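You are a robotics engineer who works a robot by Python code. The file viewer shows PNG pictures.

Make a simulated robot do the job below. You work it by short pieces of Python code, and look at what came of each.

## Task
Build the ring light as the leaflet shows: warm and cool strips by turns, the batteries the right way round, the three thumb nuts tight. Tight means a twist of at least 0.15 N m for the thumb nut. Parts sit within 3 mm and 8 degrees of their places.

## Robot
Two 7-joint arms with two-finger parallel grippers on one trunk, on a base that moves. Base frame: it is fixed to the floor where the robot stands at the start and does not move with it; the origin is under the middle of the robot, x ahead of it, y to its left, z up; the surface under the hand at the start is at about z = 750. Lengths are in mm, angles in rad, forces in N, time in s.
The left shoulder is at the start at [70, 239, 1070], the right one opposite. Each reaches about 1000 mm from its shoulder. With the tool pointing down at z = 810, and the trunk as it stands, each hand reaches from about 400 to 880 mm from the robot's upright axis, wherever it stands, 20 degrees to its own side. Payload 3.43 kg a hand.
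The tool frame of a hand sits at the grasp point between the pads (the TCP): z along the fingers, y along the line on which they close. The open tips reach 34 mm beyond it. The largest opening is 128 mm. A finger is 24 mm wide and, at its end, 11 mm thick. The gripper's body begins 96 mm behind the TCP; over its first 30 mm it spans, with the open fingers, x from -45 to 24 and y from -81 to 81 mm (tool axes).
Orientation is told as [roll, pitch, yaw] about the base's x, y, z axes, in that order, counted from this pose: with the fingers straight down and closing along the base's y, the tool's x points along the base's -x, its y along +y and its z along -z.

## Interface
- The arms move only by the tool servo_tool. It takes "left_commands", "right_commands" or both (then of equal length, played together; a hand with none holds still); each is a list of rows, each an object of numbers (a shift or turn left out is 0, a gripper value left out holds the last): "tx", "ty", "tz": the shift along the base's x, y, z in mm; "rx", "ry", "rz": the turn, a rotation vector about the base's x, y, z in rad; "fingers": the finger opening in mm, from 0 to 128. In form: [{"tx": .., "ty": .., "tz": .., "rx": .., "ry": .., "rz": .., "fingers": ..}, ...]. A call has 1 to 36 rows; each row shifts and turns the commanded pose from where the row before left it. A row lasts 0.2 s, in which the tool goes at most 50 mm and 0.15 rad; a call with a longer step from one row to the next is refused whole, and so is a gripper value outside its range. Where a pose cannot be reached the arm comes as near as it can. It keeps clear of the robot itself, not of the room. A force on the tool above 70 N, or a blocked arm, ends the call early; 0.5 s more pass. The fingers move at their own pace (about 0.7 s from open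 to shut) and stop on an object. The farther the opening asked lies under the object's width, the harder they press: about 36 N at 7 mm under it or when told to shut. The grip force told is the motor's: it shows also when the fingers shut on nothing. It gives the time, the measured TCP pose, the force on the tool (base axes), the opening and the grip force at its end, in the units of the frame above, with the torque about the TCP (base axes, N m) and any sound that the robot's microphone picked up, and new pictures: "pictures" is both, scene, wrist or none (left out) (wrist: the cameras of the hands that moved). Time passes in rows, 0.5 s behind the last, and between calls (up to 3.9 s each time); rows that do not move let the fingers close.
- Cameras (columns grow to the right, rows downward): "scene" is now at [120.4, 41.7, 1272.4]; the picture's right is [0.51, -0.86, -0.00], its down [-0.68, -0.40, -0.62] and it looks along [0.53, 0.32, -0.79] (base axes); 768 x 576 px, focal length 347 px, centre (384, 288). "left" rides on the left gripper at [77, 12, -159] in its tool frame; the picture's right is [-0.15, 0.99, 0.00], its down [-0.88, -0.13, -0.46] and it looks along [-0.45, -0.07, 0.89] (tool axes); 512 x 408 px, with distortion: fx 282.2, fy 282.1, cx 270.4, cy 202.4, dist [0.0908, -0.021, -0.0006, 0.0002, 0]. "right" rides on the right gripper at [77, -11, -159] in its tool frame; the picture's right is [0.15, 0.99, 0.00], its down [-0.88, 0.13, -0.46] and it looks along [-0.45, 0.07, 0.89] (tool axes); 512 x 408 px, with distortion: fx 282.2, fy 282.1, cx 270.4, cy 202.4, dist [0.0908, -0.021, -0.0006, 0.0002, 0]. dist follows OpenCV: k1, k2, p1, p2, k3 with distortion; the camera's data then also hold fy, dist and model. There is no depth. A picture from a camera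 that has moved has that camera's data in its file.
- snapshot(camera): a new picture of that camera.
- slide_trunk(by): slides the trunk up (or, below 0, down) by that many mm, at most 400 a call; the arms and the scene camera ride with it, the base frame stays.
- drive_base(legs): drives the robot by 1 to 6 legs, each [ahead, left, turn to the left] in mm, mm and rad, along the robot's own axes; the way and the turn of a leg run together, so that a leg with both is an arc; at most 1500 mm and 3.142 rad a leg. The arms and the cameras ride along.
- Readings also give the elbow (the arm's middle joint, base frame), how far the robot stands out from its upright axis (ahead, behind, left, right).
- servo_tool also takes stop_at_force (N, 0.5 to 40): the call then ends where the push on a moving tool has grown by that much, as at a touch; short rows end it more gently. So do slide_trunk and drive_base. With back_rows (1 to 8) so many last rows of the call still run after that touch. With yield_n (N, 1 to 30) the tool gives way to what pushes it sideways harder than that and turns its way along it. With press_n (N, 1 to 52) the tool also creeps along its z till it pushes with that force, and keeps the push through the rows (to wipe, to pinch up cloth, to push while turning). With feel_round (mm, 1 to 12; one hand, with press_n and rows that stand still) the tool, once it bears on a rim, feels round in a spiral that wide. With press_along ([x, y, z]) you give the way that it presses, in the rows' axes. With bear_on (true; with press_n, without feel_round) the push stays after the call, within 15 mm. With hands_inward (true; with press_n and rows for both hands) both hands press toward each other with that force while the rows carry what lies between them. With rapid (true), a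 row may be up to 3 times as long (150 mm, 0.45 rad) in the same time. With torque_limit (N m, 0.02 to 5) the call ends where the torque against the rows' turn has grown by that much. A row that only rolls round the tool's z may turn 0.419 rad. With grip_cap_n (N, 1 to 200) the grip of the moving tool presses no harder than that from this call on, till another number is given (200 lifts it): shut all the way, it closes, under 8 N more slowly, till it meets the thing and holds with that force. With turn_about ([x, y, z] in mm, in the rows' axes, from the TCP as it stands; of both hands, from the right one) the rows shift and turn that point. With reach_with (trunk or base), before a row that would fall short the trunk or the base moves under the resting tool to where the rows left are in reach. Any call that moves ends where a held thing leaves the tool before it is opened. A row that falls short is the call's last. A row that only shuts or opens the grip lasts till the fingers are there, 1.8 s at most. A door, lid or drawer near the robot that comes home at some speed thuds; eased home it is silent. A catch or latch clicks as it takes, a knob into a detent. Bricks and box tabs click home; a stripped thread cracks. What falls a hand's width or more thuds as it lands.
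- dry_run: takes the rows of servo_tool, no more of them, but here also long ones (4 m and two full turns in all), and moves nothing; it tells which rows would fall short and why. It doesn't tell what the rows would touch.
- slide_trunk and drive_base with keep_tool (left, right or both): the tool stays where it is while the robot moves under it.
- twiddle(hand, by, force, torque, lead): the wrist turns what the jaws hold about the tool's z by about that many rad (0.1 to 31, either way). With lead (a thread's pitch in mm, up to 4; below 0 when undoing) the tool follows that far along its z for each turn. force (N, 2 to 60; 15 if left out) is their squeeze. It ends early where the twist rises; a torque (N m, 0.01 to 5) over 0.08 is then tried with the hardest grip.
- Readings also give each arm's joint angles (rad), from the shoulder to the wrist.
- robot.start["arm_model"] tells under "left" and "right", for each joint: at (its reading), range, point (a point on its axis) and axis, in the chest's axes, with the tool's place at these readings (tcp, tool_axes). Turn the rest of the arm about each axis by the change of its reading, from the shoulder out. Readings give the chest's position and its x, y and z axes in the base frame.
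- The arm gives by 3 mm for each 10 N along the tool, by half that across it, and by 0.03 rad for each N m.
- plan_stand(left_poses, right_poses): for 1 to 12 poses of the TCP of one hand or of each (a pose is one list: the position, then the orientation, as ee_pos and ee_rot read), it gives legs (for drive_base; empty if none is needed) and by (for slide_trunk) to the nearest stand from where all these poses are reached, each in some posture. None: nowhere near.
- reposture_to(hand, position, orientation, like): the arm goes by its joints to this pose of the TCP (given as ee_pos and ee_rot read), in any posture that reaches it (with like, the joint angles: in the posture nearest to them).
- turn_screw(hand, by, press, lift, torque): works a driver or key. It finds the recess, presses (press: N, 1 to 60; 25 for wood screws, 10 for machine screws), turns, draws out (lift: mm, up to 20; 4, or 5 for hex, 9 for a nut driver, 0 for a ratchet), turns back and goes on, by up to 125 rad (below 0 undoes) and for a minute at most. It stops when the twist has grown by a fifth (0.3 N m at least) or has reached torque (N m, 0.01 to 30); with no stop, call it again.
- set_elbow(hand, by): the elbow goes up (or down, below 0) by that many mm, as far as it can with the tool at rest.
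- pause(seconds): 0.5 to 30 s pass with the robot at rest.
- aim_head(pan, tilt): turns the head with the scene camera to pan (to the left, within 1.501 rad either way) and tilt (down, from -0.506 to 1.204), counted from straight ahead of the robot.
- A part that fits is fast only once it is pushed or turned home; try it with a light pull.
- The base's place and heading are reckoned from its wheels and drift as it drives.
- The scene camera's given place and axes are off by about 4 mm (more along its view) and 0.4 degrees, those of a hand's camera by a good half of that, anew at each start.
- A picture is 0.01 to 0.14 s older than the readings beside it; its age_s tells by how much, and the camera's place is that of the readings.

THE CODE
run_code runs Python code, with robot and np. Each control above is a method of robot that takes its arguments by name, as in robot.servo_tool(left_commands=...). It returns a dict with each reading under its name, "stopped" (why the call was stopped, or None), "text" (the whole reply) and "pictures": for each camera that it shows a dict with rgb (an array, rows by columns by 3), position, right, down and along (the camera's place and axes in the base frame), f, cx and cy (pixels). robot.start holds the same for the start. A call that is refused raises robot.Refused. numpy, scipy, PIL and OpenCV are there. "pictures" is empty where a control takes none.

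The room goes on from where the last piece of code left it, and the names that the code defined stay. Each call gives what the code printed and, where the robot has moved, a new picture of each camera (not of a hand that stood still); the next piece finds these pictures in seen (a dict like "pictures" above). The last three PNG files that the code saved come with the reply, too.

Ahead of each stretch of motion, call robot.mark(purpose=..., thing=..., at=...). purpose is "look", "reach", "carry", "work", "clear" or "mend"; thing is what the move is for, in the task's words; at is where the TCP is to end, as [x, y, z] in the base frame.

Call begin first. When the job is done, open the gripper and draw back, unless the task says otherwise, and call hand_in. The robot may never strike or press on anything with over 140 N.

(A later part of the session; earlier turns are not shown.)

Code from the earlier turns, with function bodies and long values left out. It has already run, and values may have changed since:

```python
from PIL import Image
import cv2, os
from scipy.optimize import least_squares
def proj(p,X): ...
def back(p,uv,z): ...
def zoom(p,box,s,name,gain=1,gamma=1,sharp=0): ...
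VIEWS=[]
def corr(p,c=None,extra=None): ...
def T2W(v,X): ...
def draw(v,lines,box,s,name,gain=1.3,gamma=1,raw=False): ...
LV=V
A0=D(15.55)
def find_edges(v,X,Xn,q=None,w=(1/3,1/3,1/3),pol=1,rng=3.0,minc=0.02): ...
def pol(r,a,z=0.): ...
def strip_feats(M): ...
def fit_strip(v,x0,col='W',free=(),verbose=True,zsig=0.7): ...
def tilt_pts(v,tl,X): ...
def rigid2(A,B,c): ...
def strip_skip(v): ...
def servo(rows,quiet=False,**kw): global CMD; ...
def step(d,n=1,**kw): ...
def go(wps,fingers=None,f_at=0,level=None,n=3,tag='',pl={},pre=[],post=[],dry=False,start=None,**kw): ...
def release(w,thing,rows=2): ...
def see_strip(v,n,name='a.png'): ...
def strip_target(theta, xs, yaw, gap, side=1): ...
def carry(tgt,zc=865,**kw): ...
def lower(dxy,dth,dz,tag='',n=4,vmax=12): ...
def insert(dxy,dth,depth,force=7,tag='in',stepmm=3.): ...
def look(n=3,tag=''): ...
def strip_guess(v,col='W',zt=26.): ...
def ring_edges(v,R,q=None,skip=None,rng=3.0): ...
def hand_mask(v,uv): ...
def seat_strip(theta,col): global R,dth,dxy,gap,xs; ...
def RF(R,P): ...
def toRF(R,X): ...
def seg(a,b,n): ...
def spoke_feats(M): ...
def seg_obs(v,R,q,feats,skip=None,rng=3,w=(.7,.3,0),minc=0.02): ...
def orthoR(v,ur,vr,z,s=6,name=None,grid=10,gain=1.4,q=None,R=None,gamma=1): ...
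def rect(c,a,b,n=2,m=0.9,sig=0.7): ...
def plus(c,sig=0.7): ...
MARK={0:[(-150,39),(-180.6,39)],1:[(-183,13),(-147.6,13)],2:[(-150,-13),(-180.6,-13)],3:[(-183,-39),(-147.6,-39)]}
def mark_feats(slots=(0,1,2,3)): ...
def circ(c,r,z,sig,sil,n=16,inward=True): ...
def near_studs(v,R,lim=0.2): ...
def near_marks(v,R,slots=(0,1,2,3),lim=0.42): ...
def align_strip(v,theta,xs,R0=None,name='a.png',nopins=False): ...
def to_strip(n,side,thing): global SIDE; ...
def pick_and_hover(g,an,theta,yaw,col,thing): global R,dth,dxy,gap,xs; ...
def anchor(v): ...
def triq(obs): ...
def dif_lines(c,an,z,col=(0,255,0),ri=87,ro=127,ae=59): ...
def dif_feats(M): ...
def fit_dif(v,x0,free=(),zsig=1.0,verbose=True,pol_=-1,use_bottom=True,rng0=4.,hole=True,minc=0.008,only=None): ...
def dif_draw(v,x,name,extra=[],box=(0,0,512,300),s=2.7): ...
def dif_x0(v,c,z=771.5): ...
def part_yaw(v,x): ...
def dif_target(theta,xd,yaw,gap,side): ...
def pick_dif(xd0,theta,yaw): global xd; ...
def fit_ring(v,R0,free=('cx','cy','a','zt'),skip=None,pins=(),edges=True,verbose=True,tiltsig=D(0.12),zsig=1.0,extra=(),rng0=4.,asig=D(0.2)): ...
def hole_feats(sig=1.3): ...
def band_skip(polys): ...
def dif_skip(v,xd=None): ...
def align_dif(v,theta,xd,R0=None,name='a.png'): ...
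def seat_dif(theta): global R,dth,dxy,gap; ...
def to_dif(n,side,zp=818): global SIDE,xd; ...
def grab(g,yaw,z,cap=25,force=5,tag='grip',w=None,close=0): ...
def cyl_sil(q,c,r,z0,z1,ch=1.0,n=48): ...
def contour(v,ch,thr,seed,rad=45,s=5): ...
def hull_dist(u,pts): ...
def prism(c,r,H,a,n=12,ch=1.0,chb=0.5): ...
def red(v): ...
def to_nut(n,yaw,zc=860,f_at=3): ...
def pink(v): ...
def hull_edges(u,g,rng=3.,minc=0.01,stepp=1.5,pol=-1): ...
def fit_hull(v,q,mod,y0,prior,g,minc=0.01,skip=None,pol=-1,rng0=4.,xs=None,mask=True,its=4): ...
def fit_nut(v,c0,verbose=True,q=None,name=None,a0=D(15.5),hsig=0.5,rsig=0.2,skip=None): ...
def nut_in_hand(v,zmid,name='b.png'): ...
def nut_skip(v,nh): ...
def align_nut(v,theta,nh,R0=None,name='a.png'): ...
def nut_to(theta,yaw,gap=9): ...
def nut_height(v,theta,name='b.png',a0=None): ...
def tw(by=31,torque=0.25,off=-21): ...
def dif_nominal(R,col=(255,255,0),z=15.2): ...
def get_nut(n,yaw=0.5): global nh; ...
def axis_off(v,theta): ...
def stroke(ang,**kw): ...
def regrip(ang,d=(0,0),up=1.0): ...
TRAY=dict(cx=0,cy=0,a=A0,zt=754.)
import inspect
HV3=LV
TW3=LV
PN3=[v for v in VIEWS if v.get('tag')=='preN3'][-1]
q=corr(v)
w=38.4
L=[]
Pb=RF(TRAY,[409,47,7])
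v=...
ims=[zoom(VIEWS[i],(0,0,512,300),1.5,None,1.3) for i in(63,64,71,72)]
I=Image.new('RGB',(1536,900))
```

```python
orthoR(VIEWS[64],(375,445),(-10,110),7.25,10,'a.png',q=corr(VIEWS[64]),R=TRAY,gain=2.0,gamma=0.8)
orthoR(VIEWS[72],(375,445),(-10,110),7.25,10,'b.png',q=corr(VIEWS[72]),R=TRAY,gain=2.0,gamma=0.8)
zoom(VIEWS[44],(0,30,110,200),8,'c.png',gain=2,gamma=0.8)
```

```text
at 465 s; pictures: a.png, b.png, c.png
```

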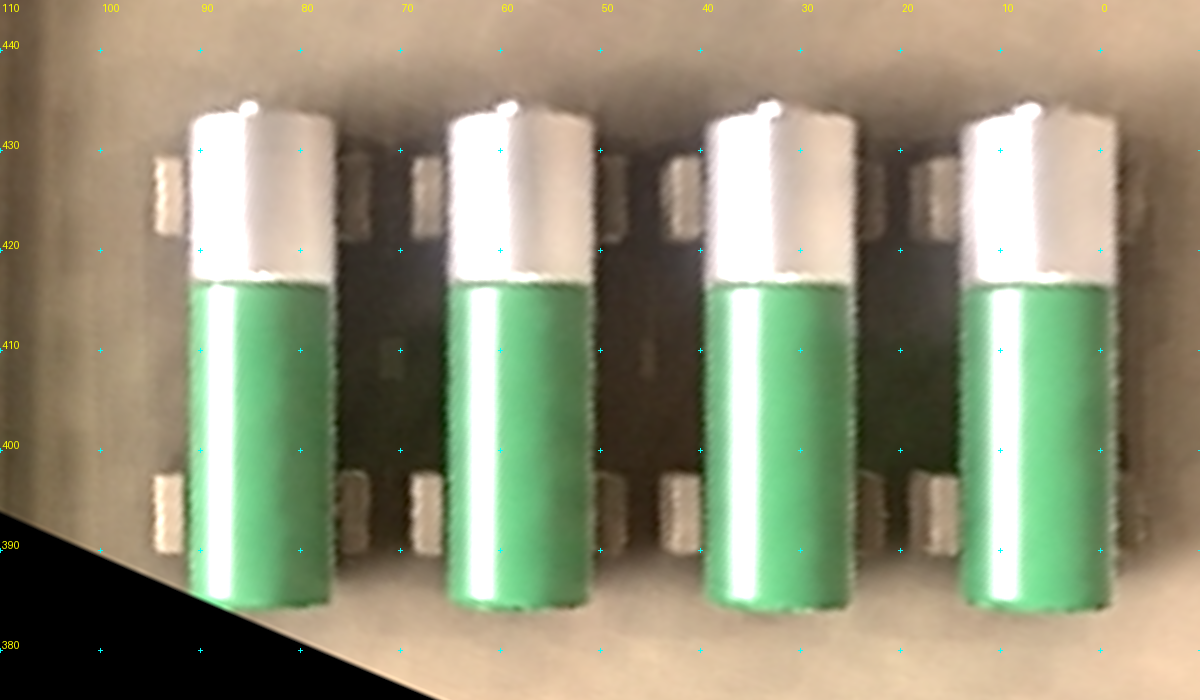

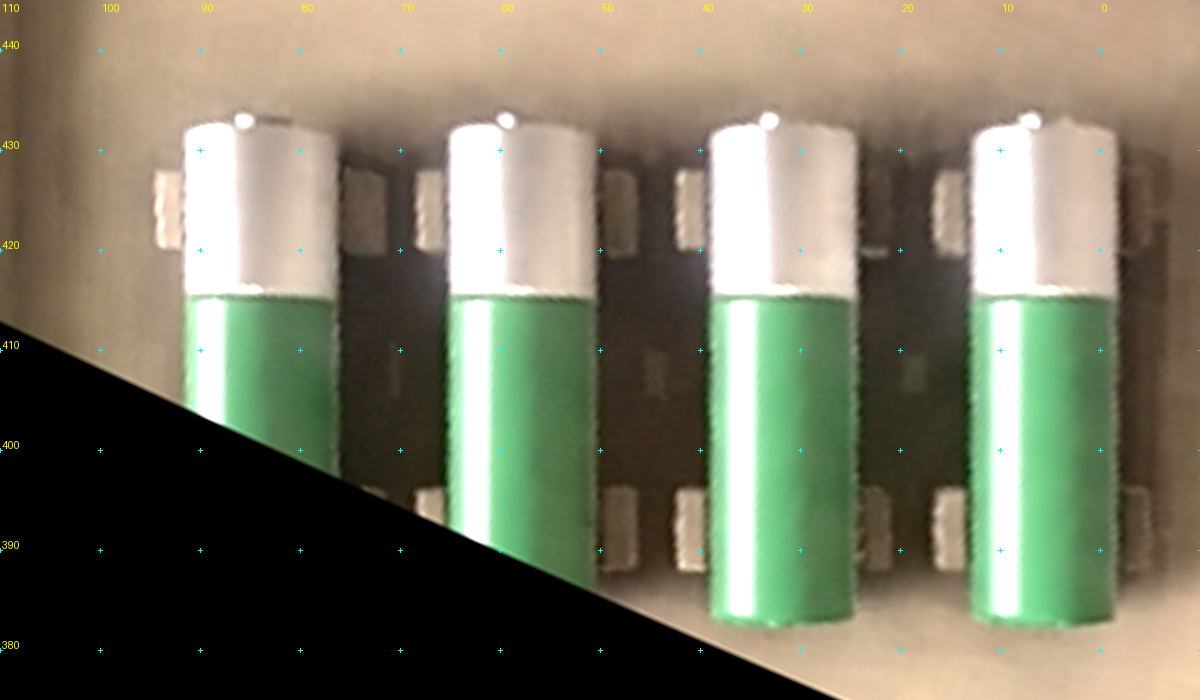

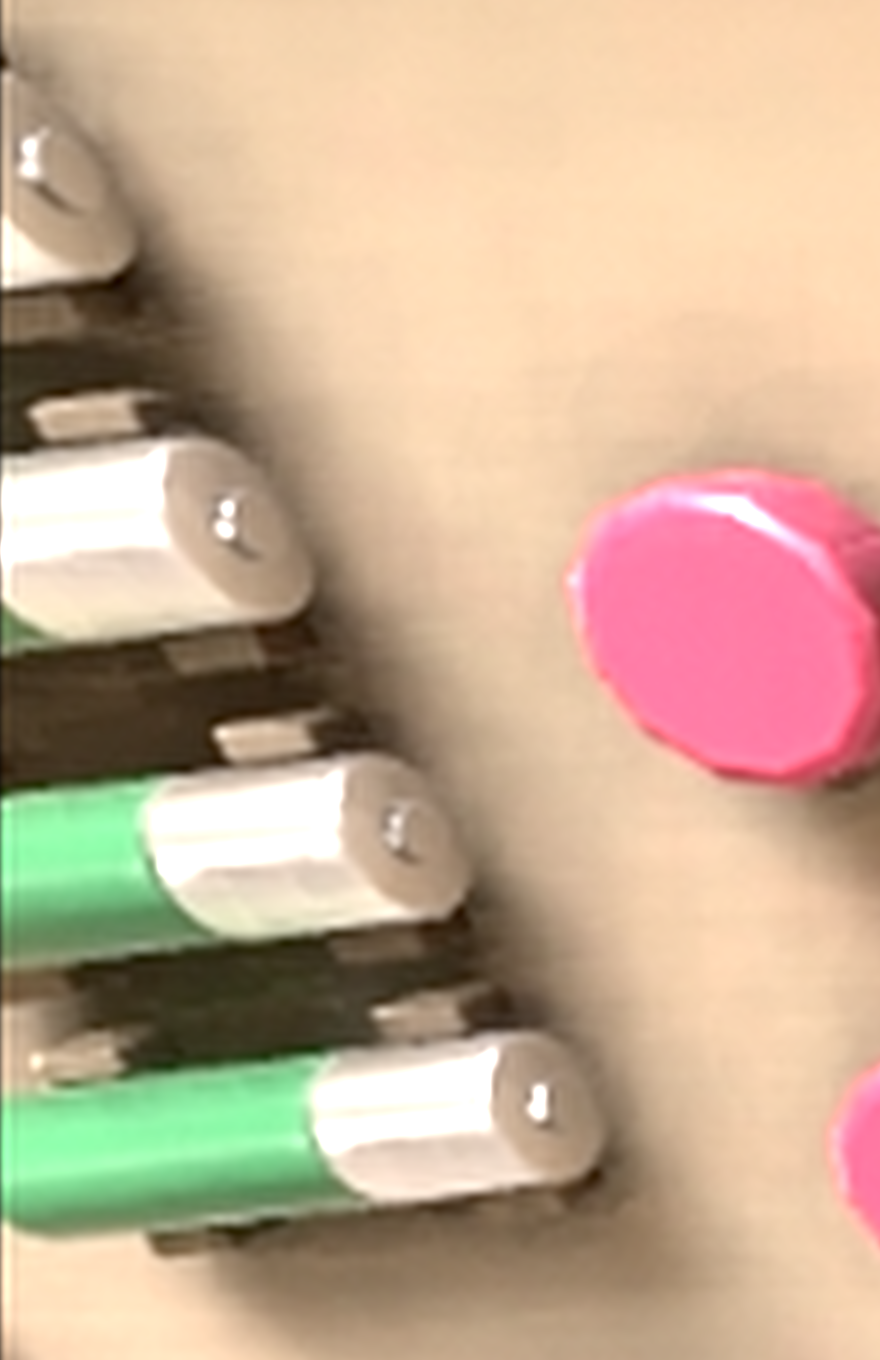

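```python
BR=7.15; BL=49.4
def cylpts(c,ax,r,l0,l1,n=24):
    ax=np.asarray(ax,float); ax=ax/np.linalg.norm(ax); e1=np.cross(ax,[0,0,1.]); e1/=np.linalg.norm(e1); e2=np.cross(e1,ax)
    th=np.arange(n)*2*np.pi/n; C=r*(np.cos(th)[:,None]*e1+np.sin(th)[:,None]*e2)
    return np.vstack([c+ax*l0+C,c+ax*l1+C])
def boxl(R,u0,u1,v0,v1,z0,z1,c=(0,255,255)):
    top=[[u0,v0,z1],[u1,v0,z1],[u1,v1,z1],[u0,v1,z1],[u0,v0,z1]]
    L=[(RF(R,top),c)]
    if z0 is not None:
        for p in top[:4]: L.append((RF(R,[p,[p[0],p[1],z0]]),c))
    return L
v=VIEWS[44]; q=corr(v)
# end-face centres & clip top corners read from c.png (box 0,30; x8)
px=lambda x,y:np.array([x/8-.5,30+y/8-.5])
for nm,p in dict(end4=(547,1108),end3=(405,838),end2=(238,530)).items(): print(nm,toRF(TRAY,back(q,px(*p),754+7.15)).round(1))
for z in(3,4,5,6,7):
    print(z,[toRF(TRAY,back(q,px(*p),754+z))[:2].round(1) for p in [(28,405),(125,393),(140,430),(45,440),(215,730),(300,715),(315,750),(230,760),(372,1010),(455,990),(468,1022),(385,1040)]])
for i in(63,64,71,72): print(i,toRF(TRAY,corr(VIEWS[i])['position']).round(1))
print(44,toRF(TRAY,q['position']).round(1))
print(MARK)
```

```text
end4 [431.5   4.9   7.1]
end3 [431.7  30.9   7.1]
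end2 [431.7  56.9   7.1]
3 [array([417.4,  67.8]), array([425.5,  67.8]), array([425.1,  65. ]), array([417.2,  65.2]), array([417.5,  41.3]), array([425.3,  41.7]), array([425. ,  38.6]), array([417.4,  38.7]), array([417.4,  15.2]), array([425.7,  16.1]), array([425.3,  13. ]), array([417. ,  12.3])]
4 [array([418.2,  67.8]), array([426.3,  67.8]), array([425.9,  65. ]), array([418. ,  65.2]), array([418.3,  41.4]), array([426.1,  41.8]), array([425.7,  38.8]), array([418.2,  38.8]), array([418.2,  15.4]), array([426.5,  16.3]), array([426.1,  13.2]), array([417.8,  12.5])]
5 [array([419.1,  67.8]), array([427.1,  67.8]), array([426.7,  65. ]), array([418.8,  65.1]), array([419.2,  41.5]), array([426.9,  41.9]), array([426.5,  38.9]), array([419. ,  38.9]), array([419. ,  15.7]), array([427.3,  16.5]), array([426.9,  13.4]), array([418.7,  12.7])]
6 [array([419.9,  67.7]), array([427.9,  67.7]), array([427.5,  65. ]), array([419.6,  65.1]), array([420. ,  41.6]), array([427.7,  42. ]), array([427.3,  39. ]), array([419.8,  39. ]), array([419.8,  15.9]), array([428. ,  16.7]), array([427.7,  13.7]), array([419.5,  13. ])]
7 [array([420.7,  67.7]), array([428.7,  67.7]), array([428.2,  65. ]), array([420.5,  65.1]), array([420.8,  41.7]), array([428.5,  42. ]), array([428.1,  39.1]), array([420.6,  39.1]), array([420.7,  16.1]), array([428.8,  17. ]), array([428.4,  13.9]), array([420.3,  13.2])]
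63 [403.3  73.9 210.6]
64 [405.6  77.9 189.2]
71 [407.2  25.2 211.1]
72 [402.6  26.6 191.4]
44 [596.1  62.2 220.6]
{0: [(-150, 39), (-180.6, 39)], 1: [(-183, 13), (-147.6, 13)], 2: [(-150, -13), (-180.6, -13)], 3: [(-183, -39), (-147.6, -39)]}
at 465 s; pictures: none, as the robot has not moved
```

```python
BAY=dict(uc=-166.5,gap=53.,tw=3.,hw=10.,vw=55.,hc=6.,du=16.,up=-219.5,vp=45.,hp=13.,u0=-238.,u1=-130.,vpl=64.)
def bay_lines(R,B=None):
    B=B or BAY; L=[]; uc=B['uc']
    for s in(1,-1):
        a,b=sorted([uc+s*B['gap']/2,uc+s*(B['gap']/2+B['tw'])]); L+=boxl(R,a,b,-B['vw'],B['vw'],0,B['hw'],(0,255,0))
        for vs in(39,13,-13,-39):
            for t in(1,-1): L+=boxl(R,uc+s*B['du']-4,uc+s*B['du']+4,vs+t*9-1.5,vs+t*9+1.5,None,B['hc'])
        th=np.linspace(0,2*np.pi,17)
        for z in(0,B['hp']): L.append((RF(R,np.c_[B['up']+2.5*np.cos(th),s*B['vp']+2.5*np.sin(th),z+0*th]),(255,0,255)))
    L+=boxl(R,B['u0'],B['u1'],-B['vpl'],B['vpl'],None,0,(255,255,0))
    return L
def baybox(v,m=6):
    u=proj(v['q'],RF(v['R'],[[a,b,z] for a in(-238,-130) for b in(-64,64) for z in(0,13)])); 
    return (int(max(0,u[:,0].min()-m)),int(max(0,u[:,1].min()-m)),int(min(512,u[:,0].max()+m)),int(min(310,u[:,1].max()+m)))
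for i,v in enumerate(VIEWS):
    if 'R' in v:
        u=proj(v['q'],RF(v['R'],[-166,0,0]))
        if 0<u[0]<512 and 0<u[1]<300: print(i,v['tag'],u.round(0),toRF(v['R'],v['q']['position']).round(0))
for i,nm in((91,'a.png'),(87,'b.png'),(23,'c.png')):
    v=VIEWS[i]; b=baybox(v); draw(v['q'],bay_lines(v['R']),b,6,nm,raw=True,gain=1.6)
```

```text
21 hov150b [294.  30.] [-144.   -1.  223.]
22 low150 [312.  30.] [-138.   -5.  200.]
23 in [314.  31.] [-140.   -7.  188.]
31 hov210 [190.  53.] [-115.   19.  225.]
32 low210 [182.  46.] [-115.   16.  202.]
33 in [176.  49.] [-115.   17.  189.]
41 hov330 [ 19. 274.] [139.   3. 222.]
42 low330 [  1. 292.] [139.   3. 202.]
74 nlow120 [437.   6.] [-62.  17. 221.]
77 s1 [374. 273.] [ 19.  84. 209.]
78 s2 [374. 275.] [ 19.  83. 207.]
79 s3 [439. 214.] [  5.  48. 206.]
80 s4 [400. 257.] [ 15.  71. 205.]
81 tw [240. 300.] [ -3. 147. 206.]
84 nhov240 [439. 168.] [ -98. -149.  226.]
85 nlow240 [447. 172.] [ -96. -151.  218.]
86 nin240 [449. 172.] [ -95. -151.  215.]
87 nin240b [452. 175.] [ -97. -150.  210.]
88 st1 [253. 297.] [   4. -136.  209.]
89 st2 [252. 298.] [   6. -136.  209.]
90 st4 [253. 300.] [   6. -137.  208.]
91 tw [ 68. 160.] [ -3. -37. 206.]
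at 465 s; pictures: a.png, b.png
```

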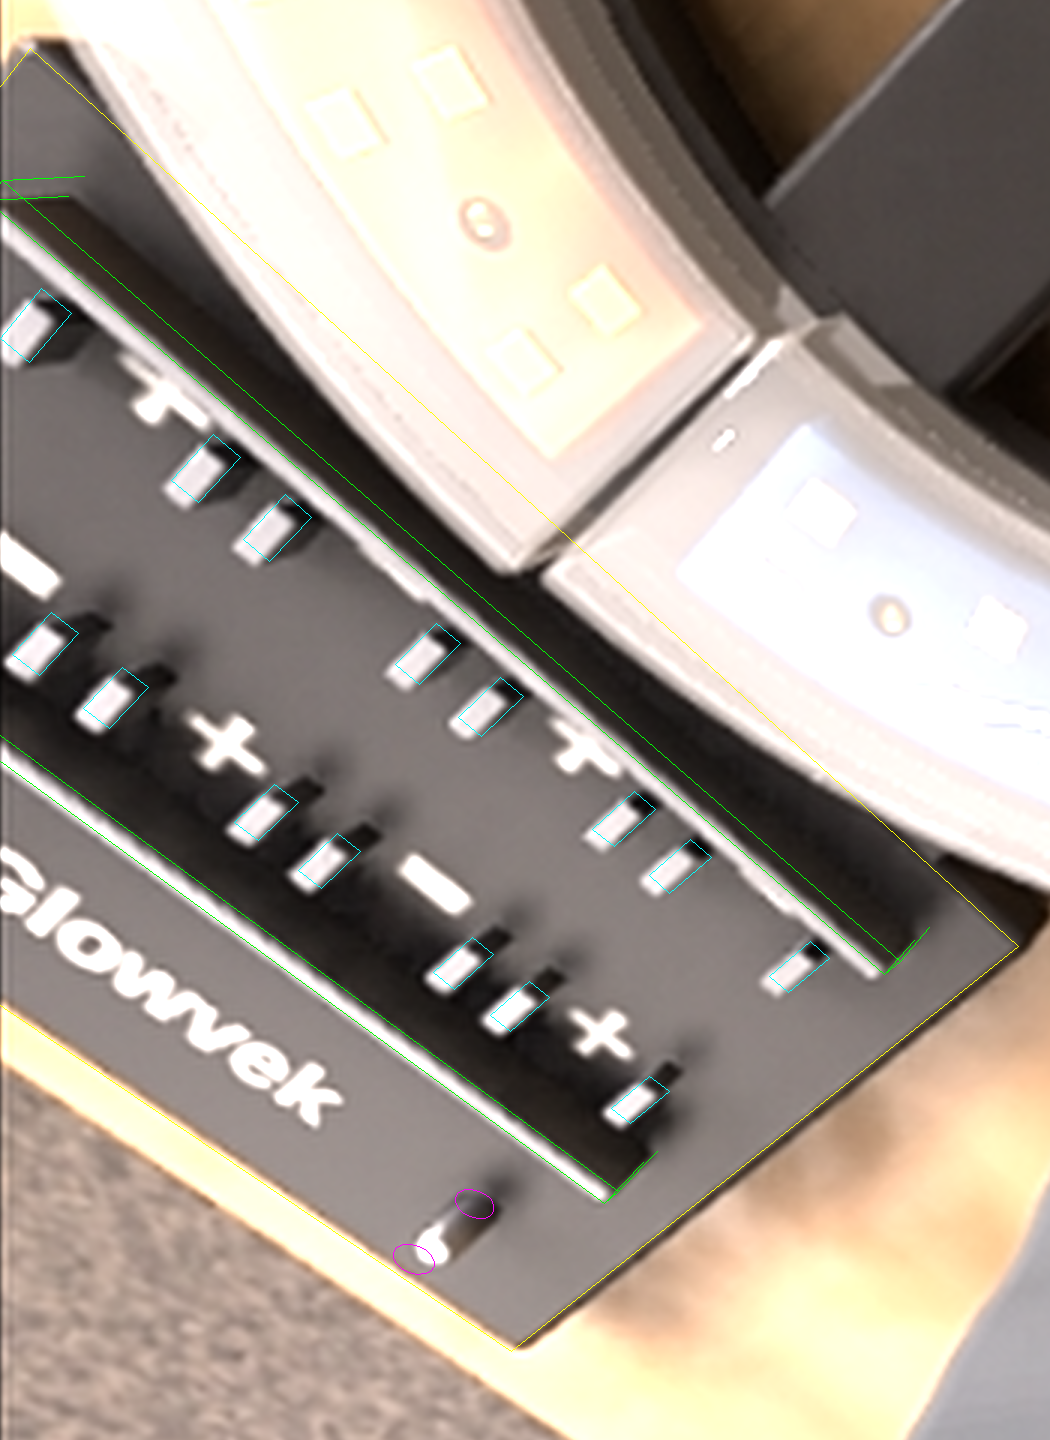

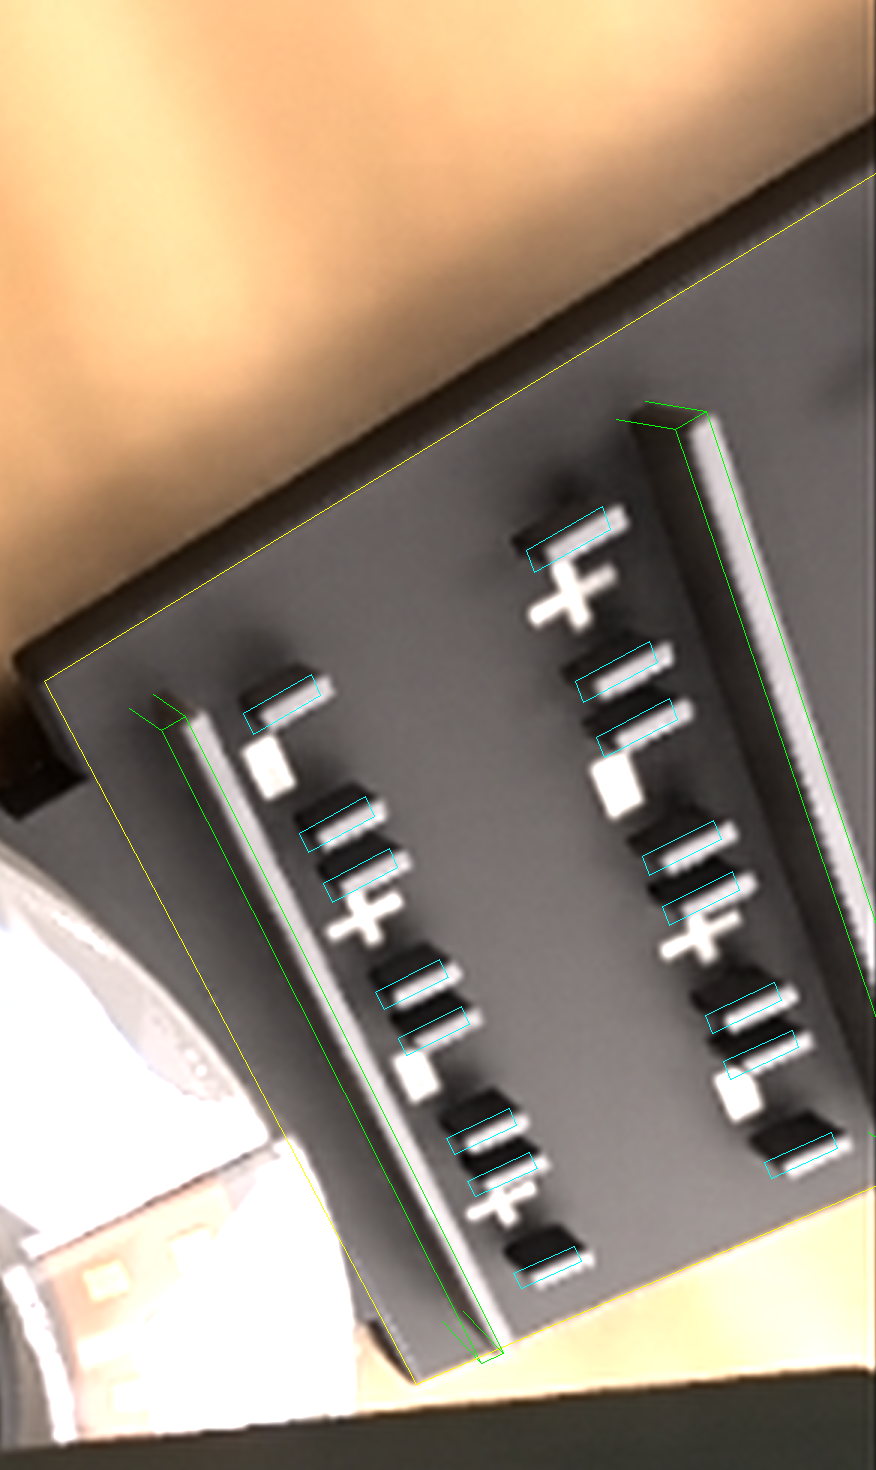

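```python
BAY['uc']=-168.; BAY['hc']=6.3; BAY['gap']=52
for i,nm in((23,'a.png'),(33,'b.png'),(79,'c.png')):
    v=VIEWS[i]; b=baybox(v); print(i,b); draw(v['q'],bay_lines(v['R']),b,6,nm,raw=True,gain=1.6)
```

```text
23 (170, 0, 510, 170)
33 (1, 0, 280, 181)
79 (339, 125, 512, 310)
at 465 s; pictures: b.png, c.png
```

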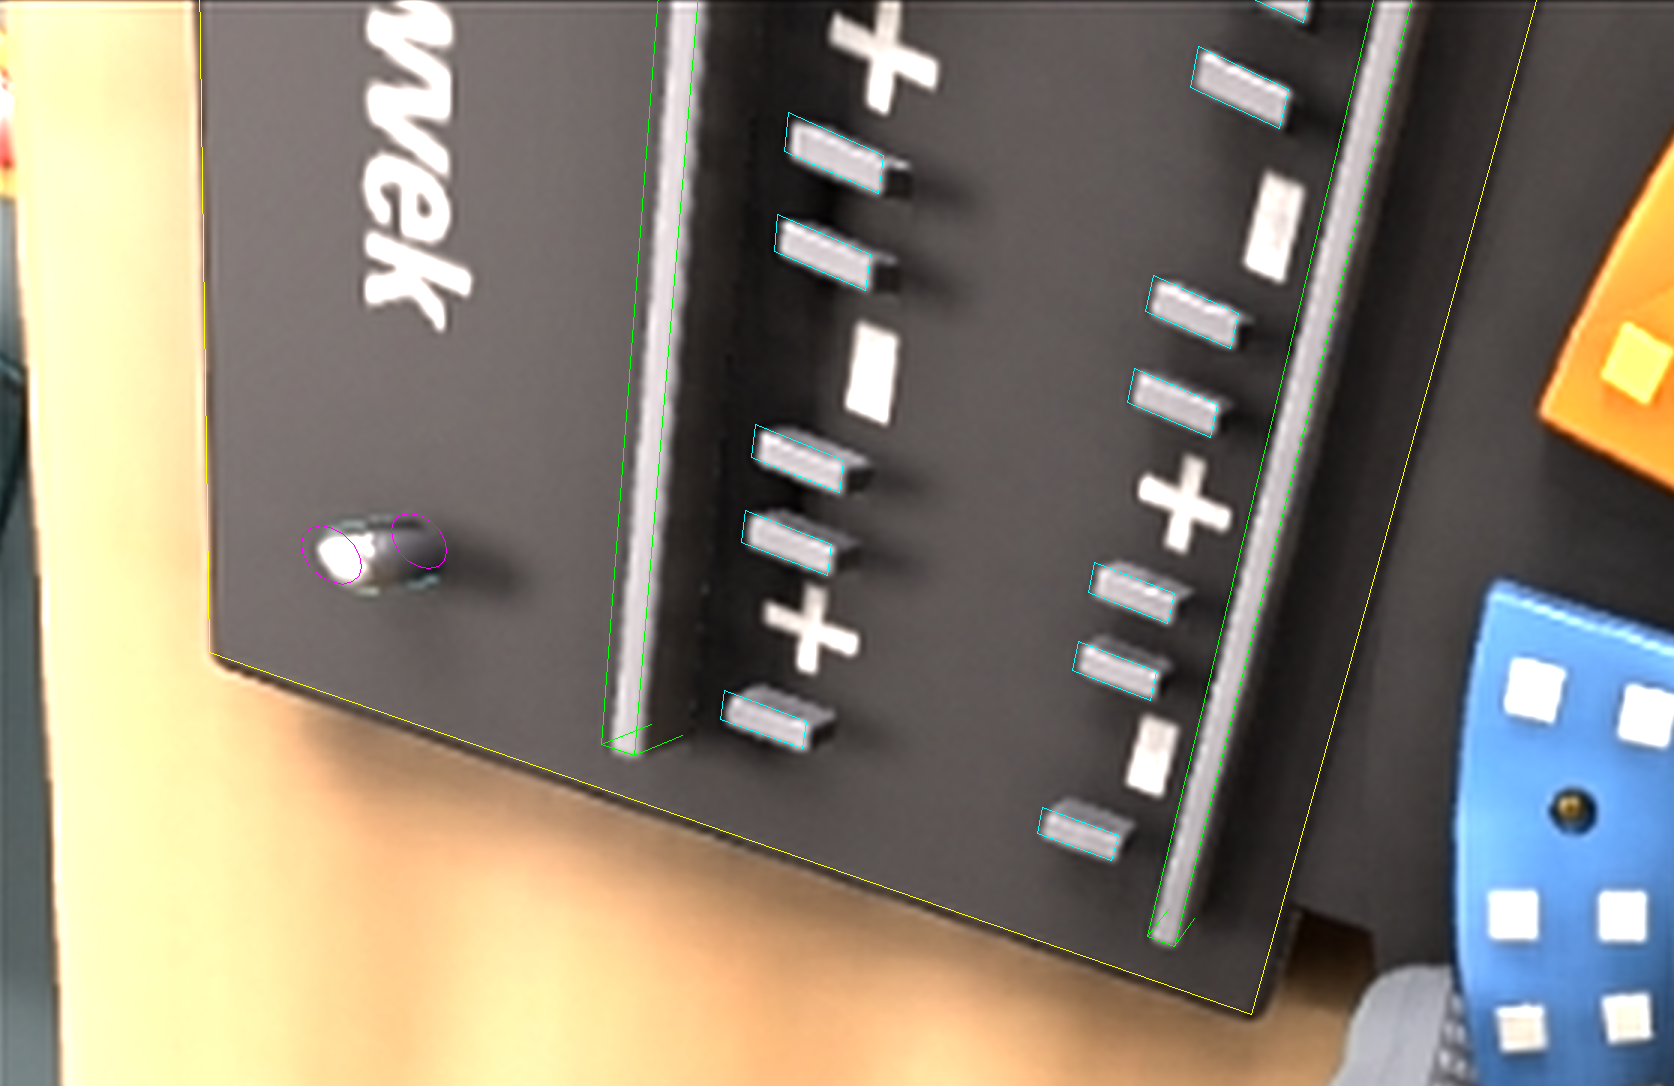

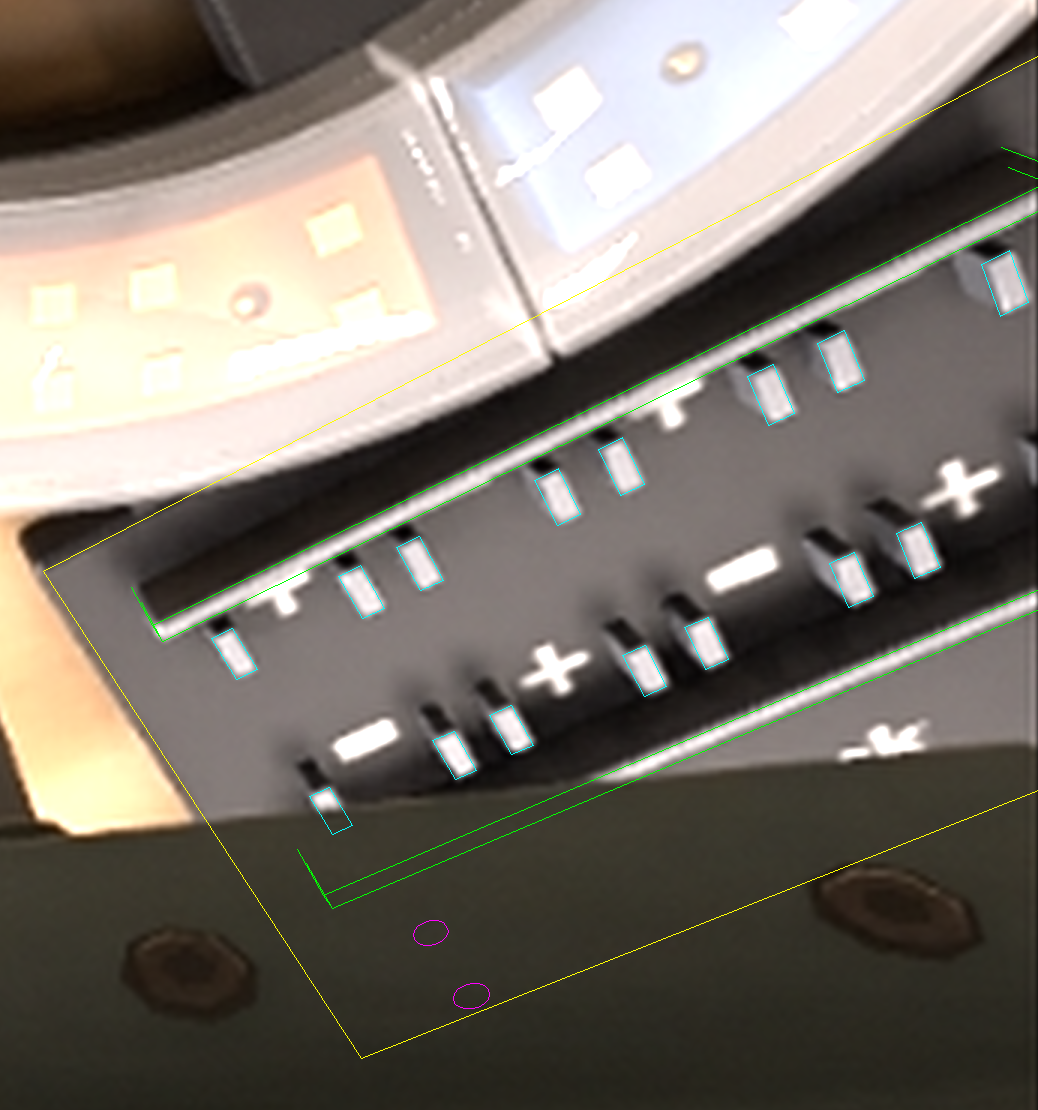

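```python
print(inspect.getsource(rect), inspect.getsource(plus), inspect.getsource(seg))
def rect_pts(c,hu,hv,z,nu,nv,m=0.25):
    P=[];N=[]
    for s in(1,-1):
        for t in (np.linspace(-1+2*m,1-2*m,nv) if nv>1 else [0.]*nv): P.append([c[0]+s*hu,c[1]+t*hv,z]);N.append([-s*.5,0,0])
        for t in (np.linspace(-1+2*m,1-2*m,nu) if nu>1 else [0.]*nu): P.append([c[0]+t*hu,c[1]+s*hv,z]);N.append([0,-s*.5,0])
    return np.array(P),np.array(N)
def bay_model(B):
    G=[]
    for s in(1,-1):
        for k,vs in enumerate((39,13,-13,-39)):
            for t in(1,-1): G.append(('clip',k)+rect_pts((B['uc']+s*B['du'],vs+t*B['cv']),4,1.5,B['hc'],3,1))
        G.append(('wall',s)+rect_pts((B['uc']+s*(B['gap']+B['tw'])/2,0),B['tw']/2,B['vw'],B['hw'],1,24,m=0.02))
    for k,vs in enumerate((39,13,-13,-39)):
        s=1 if k%2==0 else -1
        cp=(B['uc']+s*B['mp']+B['mo'],vs); cm=(B['uc']-s*B['mm']+B['mo'],vs)
        G.append(('minus',k)+rect_pts(cm,2,4,B['hm'],3,2))
        a=rect_pts(cp,4,1,B['hm'],2,1,m=0.14); b=rect_pts(cp,1,4,B['hm'],1,2,m=0.14)
        ka=np.abs(a[0][:,0]-cp[0])>2; kb=np.abs(b[0][:,1]-cp[1])>2
        G.append(('plus',k,np.vstack([a[0][ka],b[0][kb]]),np.vstack([a[1][ka],b[1][kb]])))
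    return G
BAY.update(cv=9.,mp=16.5,mm=16.5,mo=2.,hm=0.1,uc=-167.8)
for i,nm in((33,'b.png'),):
    v=VIEWS[i]; b=baybox(v); draw(v['q'],[([p],(255,0,0)) for g in bay_model(BAY) for p in RF(v['R'],g[2])],b,6,nm,raw=True,gain=1.3)
```

```text
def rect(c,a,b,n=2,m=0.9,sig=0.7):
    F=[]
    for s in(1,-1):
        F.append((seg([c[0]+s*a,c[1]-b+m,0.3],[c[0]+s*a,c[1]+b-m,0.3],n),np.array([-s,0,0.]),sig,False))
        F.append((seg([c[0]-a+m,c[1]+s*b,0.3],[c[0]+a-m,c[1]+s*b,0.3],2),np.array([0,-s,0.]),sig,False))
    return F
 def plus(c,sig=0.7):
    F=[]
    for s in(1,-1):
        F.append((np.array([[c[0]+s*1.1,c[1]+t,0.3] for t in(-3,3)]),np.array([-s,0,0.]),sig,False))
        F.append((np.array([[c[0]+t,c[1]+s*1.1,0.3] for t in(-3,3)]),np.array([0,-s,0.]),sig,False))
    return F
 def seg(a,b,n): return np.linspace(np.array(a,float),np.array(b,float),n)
at 465 s; pictures: b.png
```

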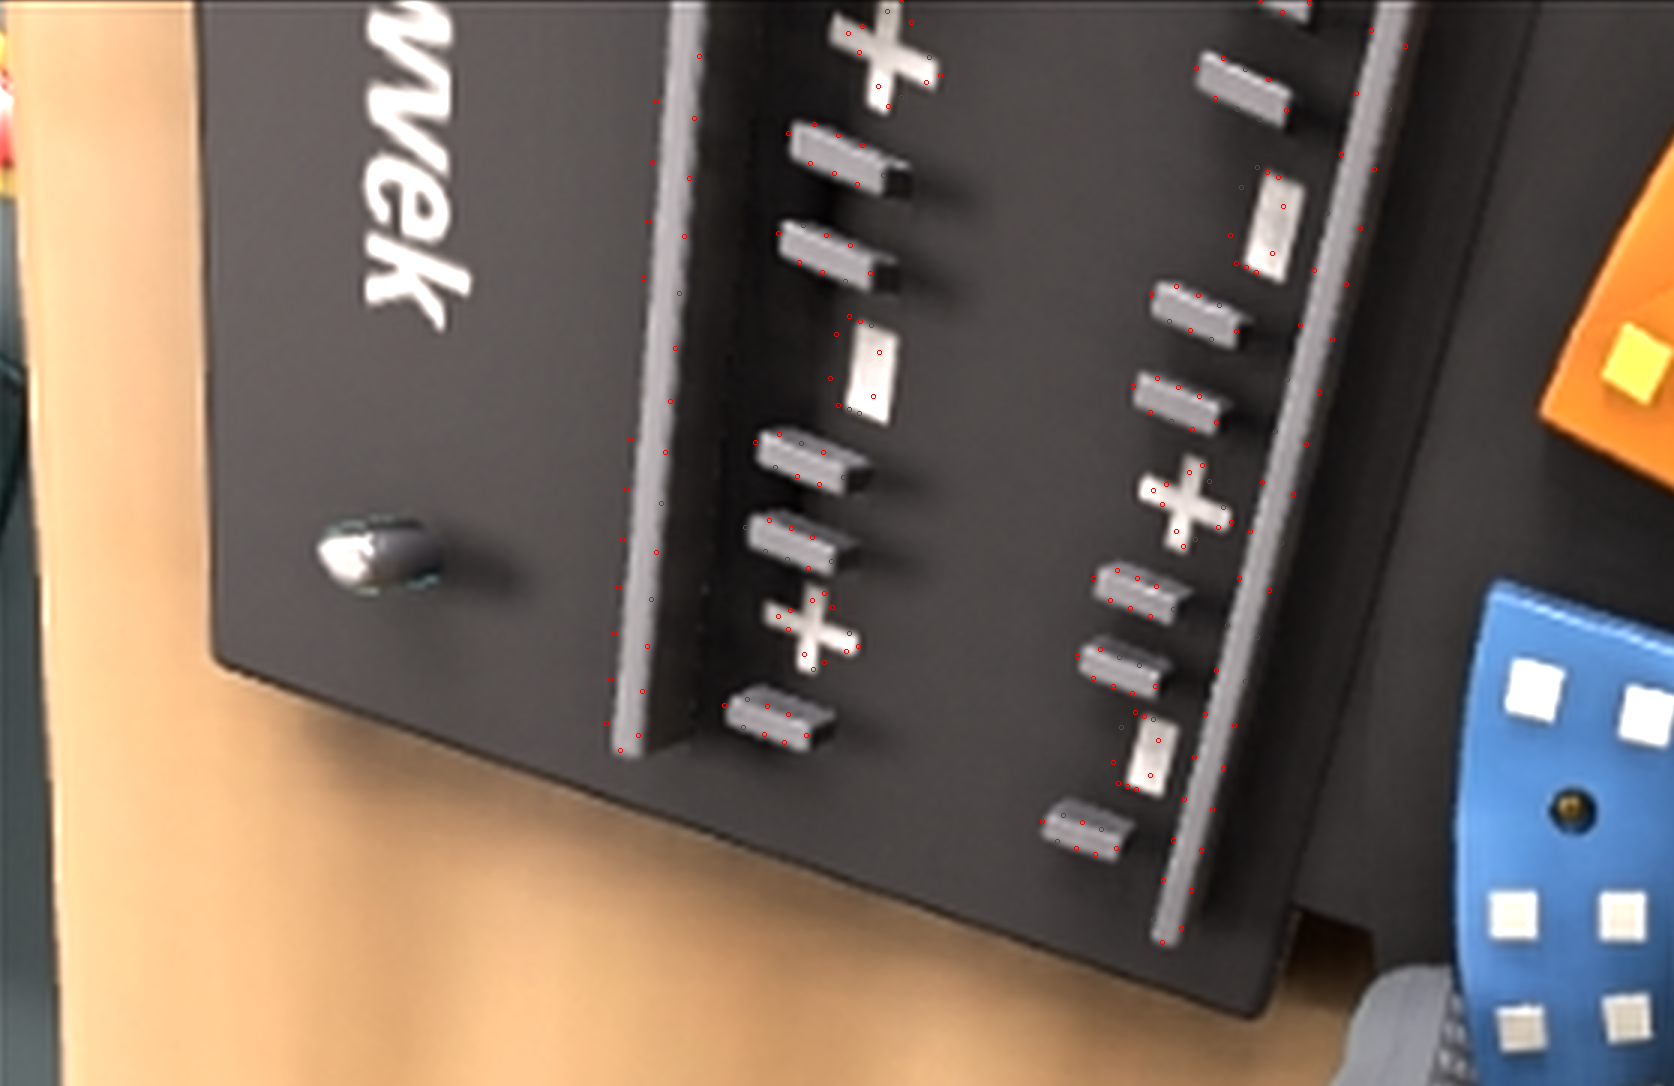

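```python
def bay_model(B):
    G=[]
    for s in(1,-1):
        for k,vs in enumerate((39,13,-13,-39)):
            for t in(1,-1): G.append(('clip',k)+rect_pts((B['uc']+s*B['du'],vs+t*B['cv']),4,1.5,B['hc'],3,1))
        G.append(('wall',s)+rect_pts((B['uc']+s*(B['gap']+B['tw'])/2,0),B['tw']/2,B['vw'],B['hw'],1,24,m=0.02))
    for k,vs in enumerate((39,13,-13,-39)):
        s=1 if k%2==0 else -1
        cp=(B['uc']+s*B['mp']+B['mop'],vs); cm=(B['uc']-s*B['mp']+B['mom'],vs)
        G.append(('minus',k)+rect_pts(cm,2,4.2,B['hm'],1,3))
        a=rect_pts(cp,4.2,1,B['hm'],2,1,m=0.13); b=rect_pts(cp,1,4.2,B['hm'],1,2,m=0.13)
        ka=np.abs(a[0][:,0]-cp[0])>2; kb=np.abs(b[0][:,1]-cp[1])>2
        G.append(('plus',k,np.vstack([a[0][ka],b[0][kb]]),np.vstack([a[1][ka],b[1][kb]])))
    return G
BAY.update(mop=1.3,mom=3.7,gap=51.5)
def stackG(G): return np.vstack([g[2] for g in G]),np.vstack([g[3] for g in G]),np.concatenate([[g[0]]*len(g[2]) for g in G])
ids=[21,23,31,33,79,84,87,91,77,89]; keys=['uc','hc','hw','gap','du','cv','mp','mop','mom','vw']
B=dict(BAY); off=np.zeros((len(ids),4))
def Rk(k,o): R=VIEWS[ids[k]]['R']; return dict(R,cx=R['cx']+o[0],cy=R['cy']+o[1],a=R['a']+o[2]/170,zt=R['zt']+o[3])
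for it in range(4):
    P,N,kind=stackG(bay_model(B)); obs=[]
    for k,i in enumerate(ids):
        v=VIEWS[i]; R=Rk(k,off[k]); u,n,ok=find_edges(v,RF(R,P),RF(R,P+N),v['q'],rng=2.0 if it==0 else 1.2,minc=0.03); ok&=~hand_mask(v,u)
        c=toRF(R,v['q']['position'])
        if abs(c[1])>100 or c[0]>-60: ok&=(kind=='clip')|(kind=='wall')|((P[:,0]<-166)&(c[0]>-60)&(abs(c[1])<100))
        obs.append((ok,u,n))
    def f(x):
        b=dict(B);b.update(zip(keys,x)); o=x[len(keys):].reshape(-1,4); P,N,_=stackG(bay_model(b)); res=[o.ravel()/0.7]
        for k,i in enumerate(ids):
            ok,u,n=obs[k]; res.append(((proj(VIEWS[i]['q'],RF(Rk(k,o[k]),P[ok]))-u[ok])*n[ok]).sum(1)/0.3)
        return np.concatenate(res)
    s=least_squares(f,np.r_[[B[k] for k in keys],off.ravel()],loss='soft_l1'); B.update(zip(keys,s.x)); off=s.x[len(keys):].reshape(-1,4)
sd=np.sqrt(np.diag(np.linalg.pinv(s.jac.T@s.jac)))
print({k:(round(B[k],2),round(sd[i],2)) for i,k in enumerate(keys)}); print(off.round(2)); print([o[0].sum() for o in obs],np.median(np.abs(s.fun))*.3)
```

```text
{'uc': (np.float64(-167.98), np.float64(0.26)), 'hc': (np.float64(6.84), np.float64(0.1)), 'hw': (np.float64(10.68), np.float64(0.1)), 'gap': (np.float64(51.6), np.float64(0.05)), 'du': (np.float64(16.04), np.float64(0.02)), 'cv': (np.float64(9.09), np.float64(0.01)), 'mp': (np.float64(16.58), np.float64(0.03)), 'mop': (np.float64(0.97), np.float64(0.04)), 'mom': (np.float64(3.4), np.float64(0.05)), 'vw': (np.float64(55.12), np.float64(0.07))}
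[[ 0.24  0.26 -0.23 -0.94]
 [ 0.3   0.26 -0.02 -1.11]
 [ 0.18 -0.02  0.04 -1.29]
 [ 0.08  0.48  0.58 -0.86]
 [ 0.06 -0.11  0.06 -0.38]
 [-0.23  0.95 -0.03 -0.61]
 [-0.35  1.09  0.23 -0.43]
 [-1.14  0.79  0.61 -1.32]
 [-0.09  0.03 -0.11 -0.01]
 [-0.38  0.27 -0.39  0.33]]
[np.int64(196), np.int64(190), np.int64(228), np.int64(210), np.int64(208), np.int64(224), np.int64(201), np.int64(222), np.int64(9), np.int64(4)] 0.3048537011209695
at 465 s; pictures: none, as the robot has not moved
```

```python
BAY.update({k:float(B[k]) for k in keys}); BAY['uc']=-168.
BT=dict(r=7.05,l0=-25.,lb=6.8,l1=23.5,ch=0.4)
GRN=(-.5,1,-.5); LUM=(1/3,1/3,1/3)
def bat_model(c,yaw,C,T=None,pitch=0.):
    """c centre, yaw = direction of the + end, C camera place. returns points, inward points, kind"""
    T=T or BT; a=np.array([np.cos(yaw)*np.cos(pitch),np.sin(yaw)*np.cos(pitch),np.sin(pitch)]); d=C-c; la=d@a; dp=d-la*a; Dn=np.linalg.norm(dp); e=dp/Dn; s=np.cross(a,e); ph=np.arccos(T['r']/Dn)
    rad=lambda t:np.cos(t)*e+np.sin(t)*s
    X=[];Xn=[];K=[]
    for sg in(1,-1):
        for l in np.linspace(T['l0']+2,T['lb']-1.5,14): X.append(c+a*l+T['r']*rad(sg*ph));Xn.append(X[-1]-rad(sg*ph));K.append(0)
        for l in np.linspace(T['lb']+1.5,T['l1']-2,7): X.append(c+a*l+T['r']*rad(sg*ph));Xn.append(X[-1]-rad(sg*ph));K.append(1)
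    for t in np.linspace(-1,1,7):
        X.append(c+a*T['lb']+T['r']*rad(t));Xn.append(X[-1]-a);K.append(2)
        X.append(c+a*T['l0']+(T['r']-T['ch'])*rad(t if la>T['l0'] else np.pi-t));Xn.append(X[-1]+a);K.append(3 if la>T['l0'] else 5)
        if la>T['l1'] or abs(t)>.5: X.append(c+a*T['l1']+(T['r']-T['ch'])*rad(t if la<T['l1'] else np.pi-t));Xn.append(X[-1]-a);K.append(4)
        if la<T['l0']: X.append(c+a*(T['l0']+T['ch'])+T['r']*rad(t));Xn.append(X[-1]+a);K.append(6)
    return np.array(X),np.array(Xn),np.array(K)
def bat_edges(v,q,X,Xn,K,rng,mask=True):
    u=np.zeros((len(X),2));n=u.copy();ok=np.zeros(len(X),bool)
    for ks,w,pol,mc in(((0,2,3,6),GRN,1,0.006),((1,4,5),LUM,0,0.02)):
        m=np.isin(K,ks)
        if m.any(): u[m],n[m],ok[m]=find_edges(v,X[m],Xn[m],q,w=w,pol=pol,rng=rng,minc=mc)
    if mask: ok&=~fing_mask(v,u)
    return u,n,ok
def fing_mask(v,uv,m=1.5):
    q=corr(v); w=v.get('w',128)/2; bad=uv[:,1]>(302-uv[:,0]*0.107)-4
    for s in(-1,1):
        for sec in ([(0,34),(11,34),(0,0),(11,0)],[(0,3),(17,3),(19,-70),(0,-96)]):
            c=np.array([[x,s*(w+t),z] for x in(-12,12) for t,z in sec])
            hull=cv2.convexHull(proj(q,T2W(v,c)).astype(np.float32))
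            bad|=np.array([cv2.pointPolygonTest(hull,(float(a),float(b)),True)>-m for a,b in uv])
    return bad
SIGK=np.array([.3,.6,.3,.35,.45,.5,.4])
TB=[[409.3,6.0+26*k] for k in range(4)]
def fit_tray_bats(v,ks,free=(),name=None,g0=(0,0),show=True):
    q=corr(v); C=q['position']; x=np.r_[g0,0,0,np.zeros(3*len(ks)),[BT[k] for k in free]]
    def parts(x):
        T=dict(BT);T.update(zip(free,x[4+3*len(ks):])); out=[]
        for i,k in enumerate(ks):
            o=x[4+3*i:7+3*i]; c=RF(TRAY,[TB[k][0]+x[0]+o[0]-x[2]/100*(TB[k][1]-45),TB[k][1]+x[1]+o[1],7.05+x[3]]); yaw=A0+x[2]/100+o[2]/25
            out.append((c,yaw)+bat_model(c,yaw,C,T))
        return out
    for it in range(5):
        ob=[bat_edges(v,q,*p[2:],rng=(5,3,2,1.5,1.5)[it]) for p in parts(x)]; K0=[p[4] for p in parts(x)]
        def f(x):
            res=[x[:2]/5,[x[2]/0.7,x[3]/1.0],x[4:4+3*len(ks)]/np.tile([.3,.25,.2],len(ks))]
            for p,(u,n,ok),K in zip(parts(x),ob,K0):
                res.append(((proj(q,p[2][ok])-u[ok])*n[ok]).sum(1)/SIGK[K[ok]] if len(p[2])==len(ok) else np.full(ok.sum(),5.))
            return np.concatenate(res)
        s=least_squares(f,x,loss='soft_l1'); x=s.x
    P=parts(x)
    if show: print('group',x[:4].round(2),'own',x[4:4+3*len(ks)].round(2),dict(zip(free,x[4+3*len(ks):].round(2))),'n',[int(o[2].sum()) for o in ob],'res',np.median(np.abs(s.fun)).round(2))
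    if name:
        uu=np.vstack([proj(q,p[2]) for p in P]); b=(int(max(0,uu[:,0].min()-12)),int(max(0,uu[:,1].min()-12)),int(min(512,uu[:,0].max()+12)),int(uu[:,1].max()+12))
        draw(q,[([X],(255,0,0) if o else (255,255,0)) for p,oo in zip(P,ob) for X,o in zip(p[2],oo[2])],b,min(9,1300/(b[2]-b[0])),name,raw=True,gain=1.4)
    return {k:(p[0],p[1]) for k,p in zip(ks,P)}
for i in(63,64,71,72): fit_tray_bats(VIEWS[i],[0,1,2,3],free=('r','l0','l1'),name='a.png' if i==64 else None)
fit_tray_bats(VIEWS[44],[0,1,2],name='b.png')
```

```text
group [-0.03 -0.27 -0.09 -0.7 ] own [-0.05  0.1  -0.    0.04  0.    0.04  0.01  0.01  0.04 -0.01 -0.11 -0.09] {'r': np.float64(7.1), 'l0': np.float64(-25.64), 'l1': np.float64(22.56)} n [51, 51, 49, 54] res 0.32
group [ 0.79 -0.19  0.02 -0.59] own [-0.08  0.1   0.01  0.04 -0.03  0.02  0.12 -0.    0.01 -0.07 -0.06 -0.01] {'r': np.float64(7.12), 'l0': np.float64(-25.54), 'l1': np.float64(22.58)} n [55, 50, 51, 45] res 0.3
group [-0.03 -0.25 -0.13 -0.62] own [ 0.04  0.09  0.02 -0.18  0.04  0.15  0.07 -0.06 -0.07  0.04 -0.07 -0.07] {'r': np.float64(7.1), 'l0': np.float64(-25.69), 'l1': np.float64(22.63)} n [49, 47, 32, 27] res 0.39
group [-0.56 -0.4  -0.09  0.37] own [ 0.02 -0.01  0.03  0.05 -0.05  0.06 -0.03 -0.01 -0.14 -0.05  0.07 -0.07] {'r': np.float64(7.12), 'l0': np.float64(-25.75), 'l1': np.float64(22.55)} n [49, 51, 34, 27] res 0.35
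group [-2.17 -0.86 -1.07 -1.06] own [-0.48  0.27 -3.98  0.15 -0.19  0.16  0.12 -0.03  0.05] {} n [27, 29, 10] res 0.51
at 465 s; pictures: a.png, b.png
```

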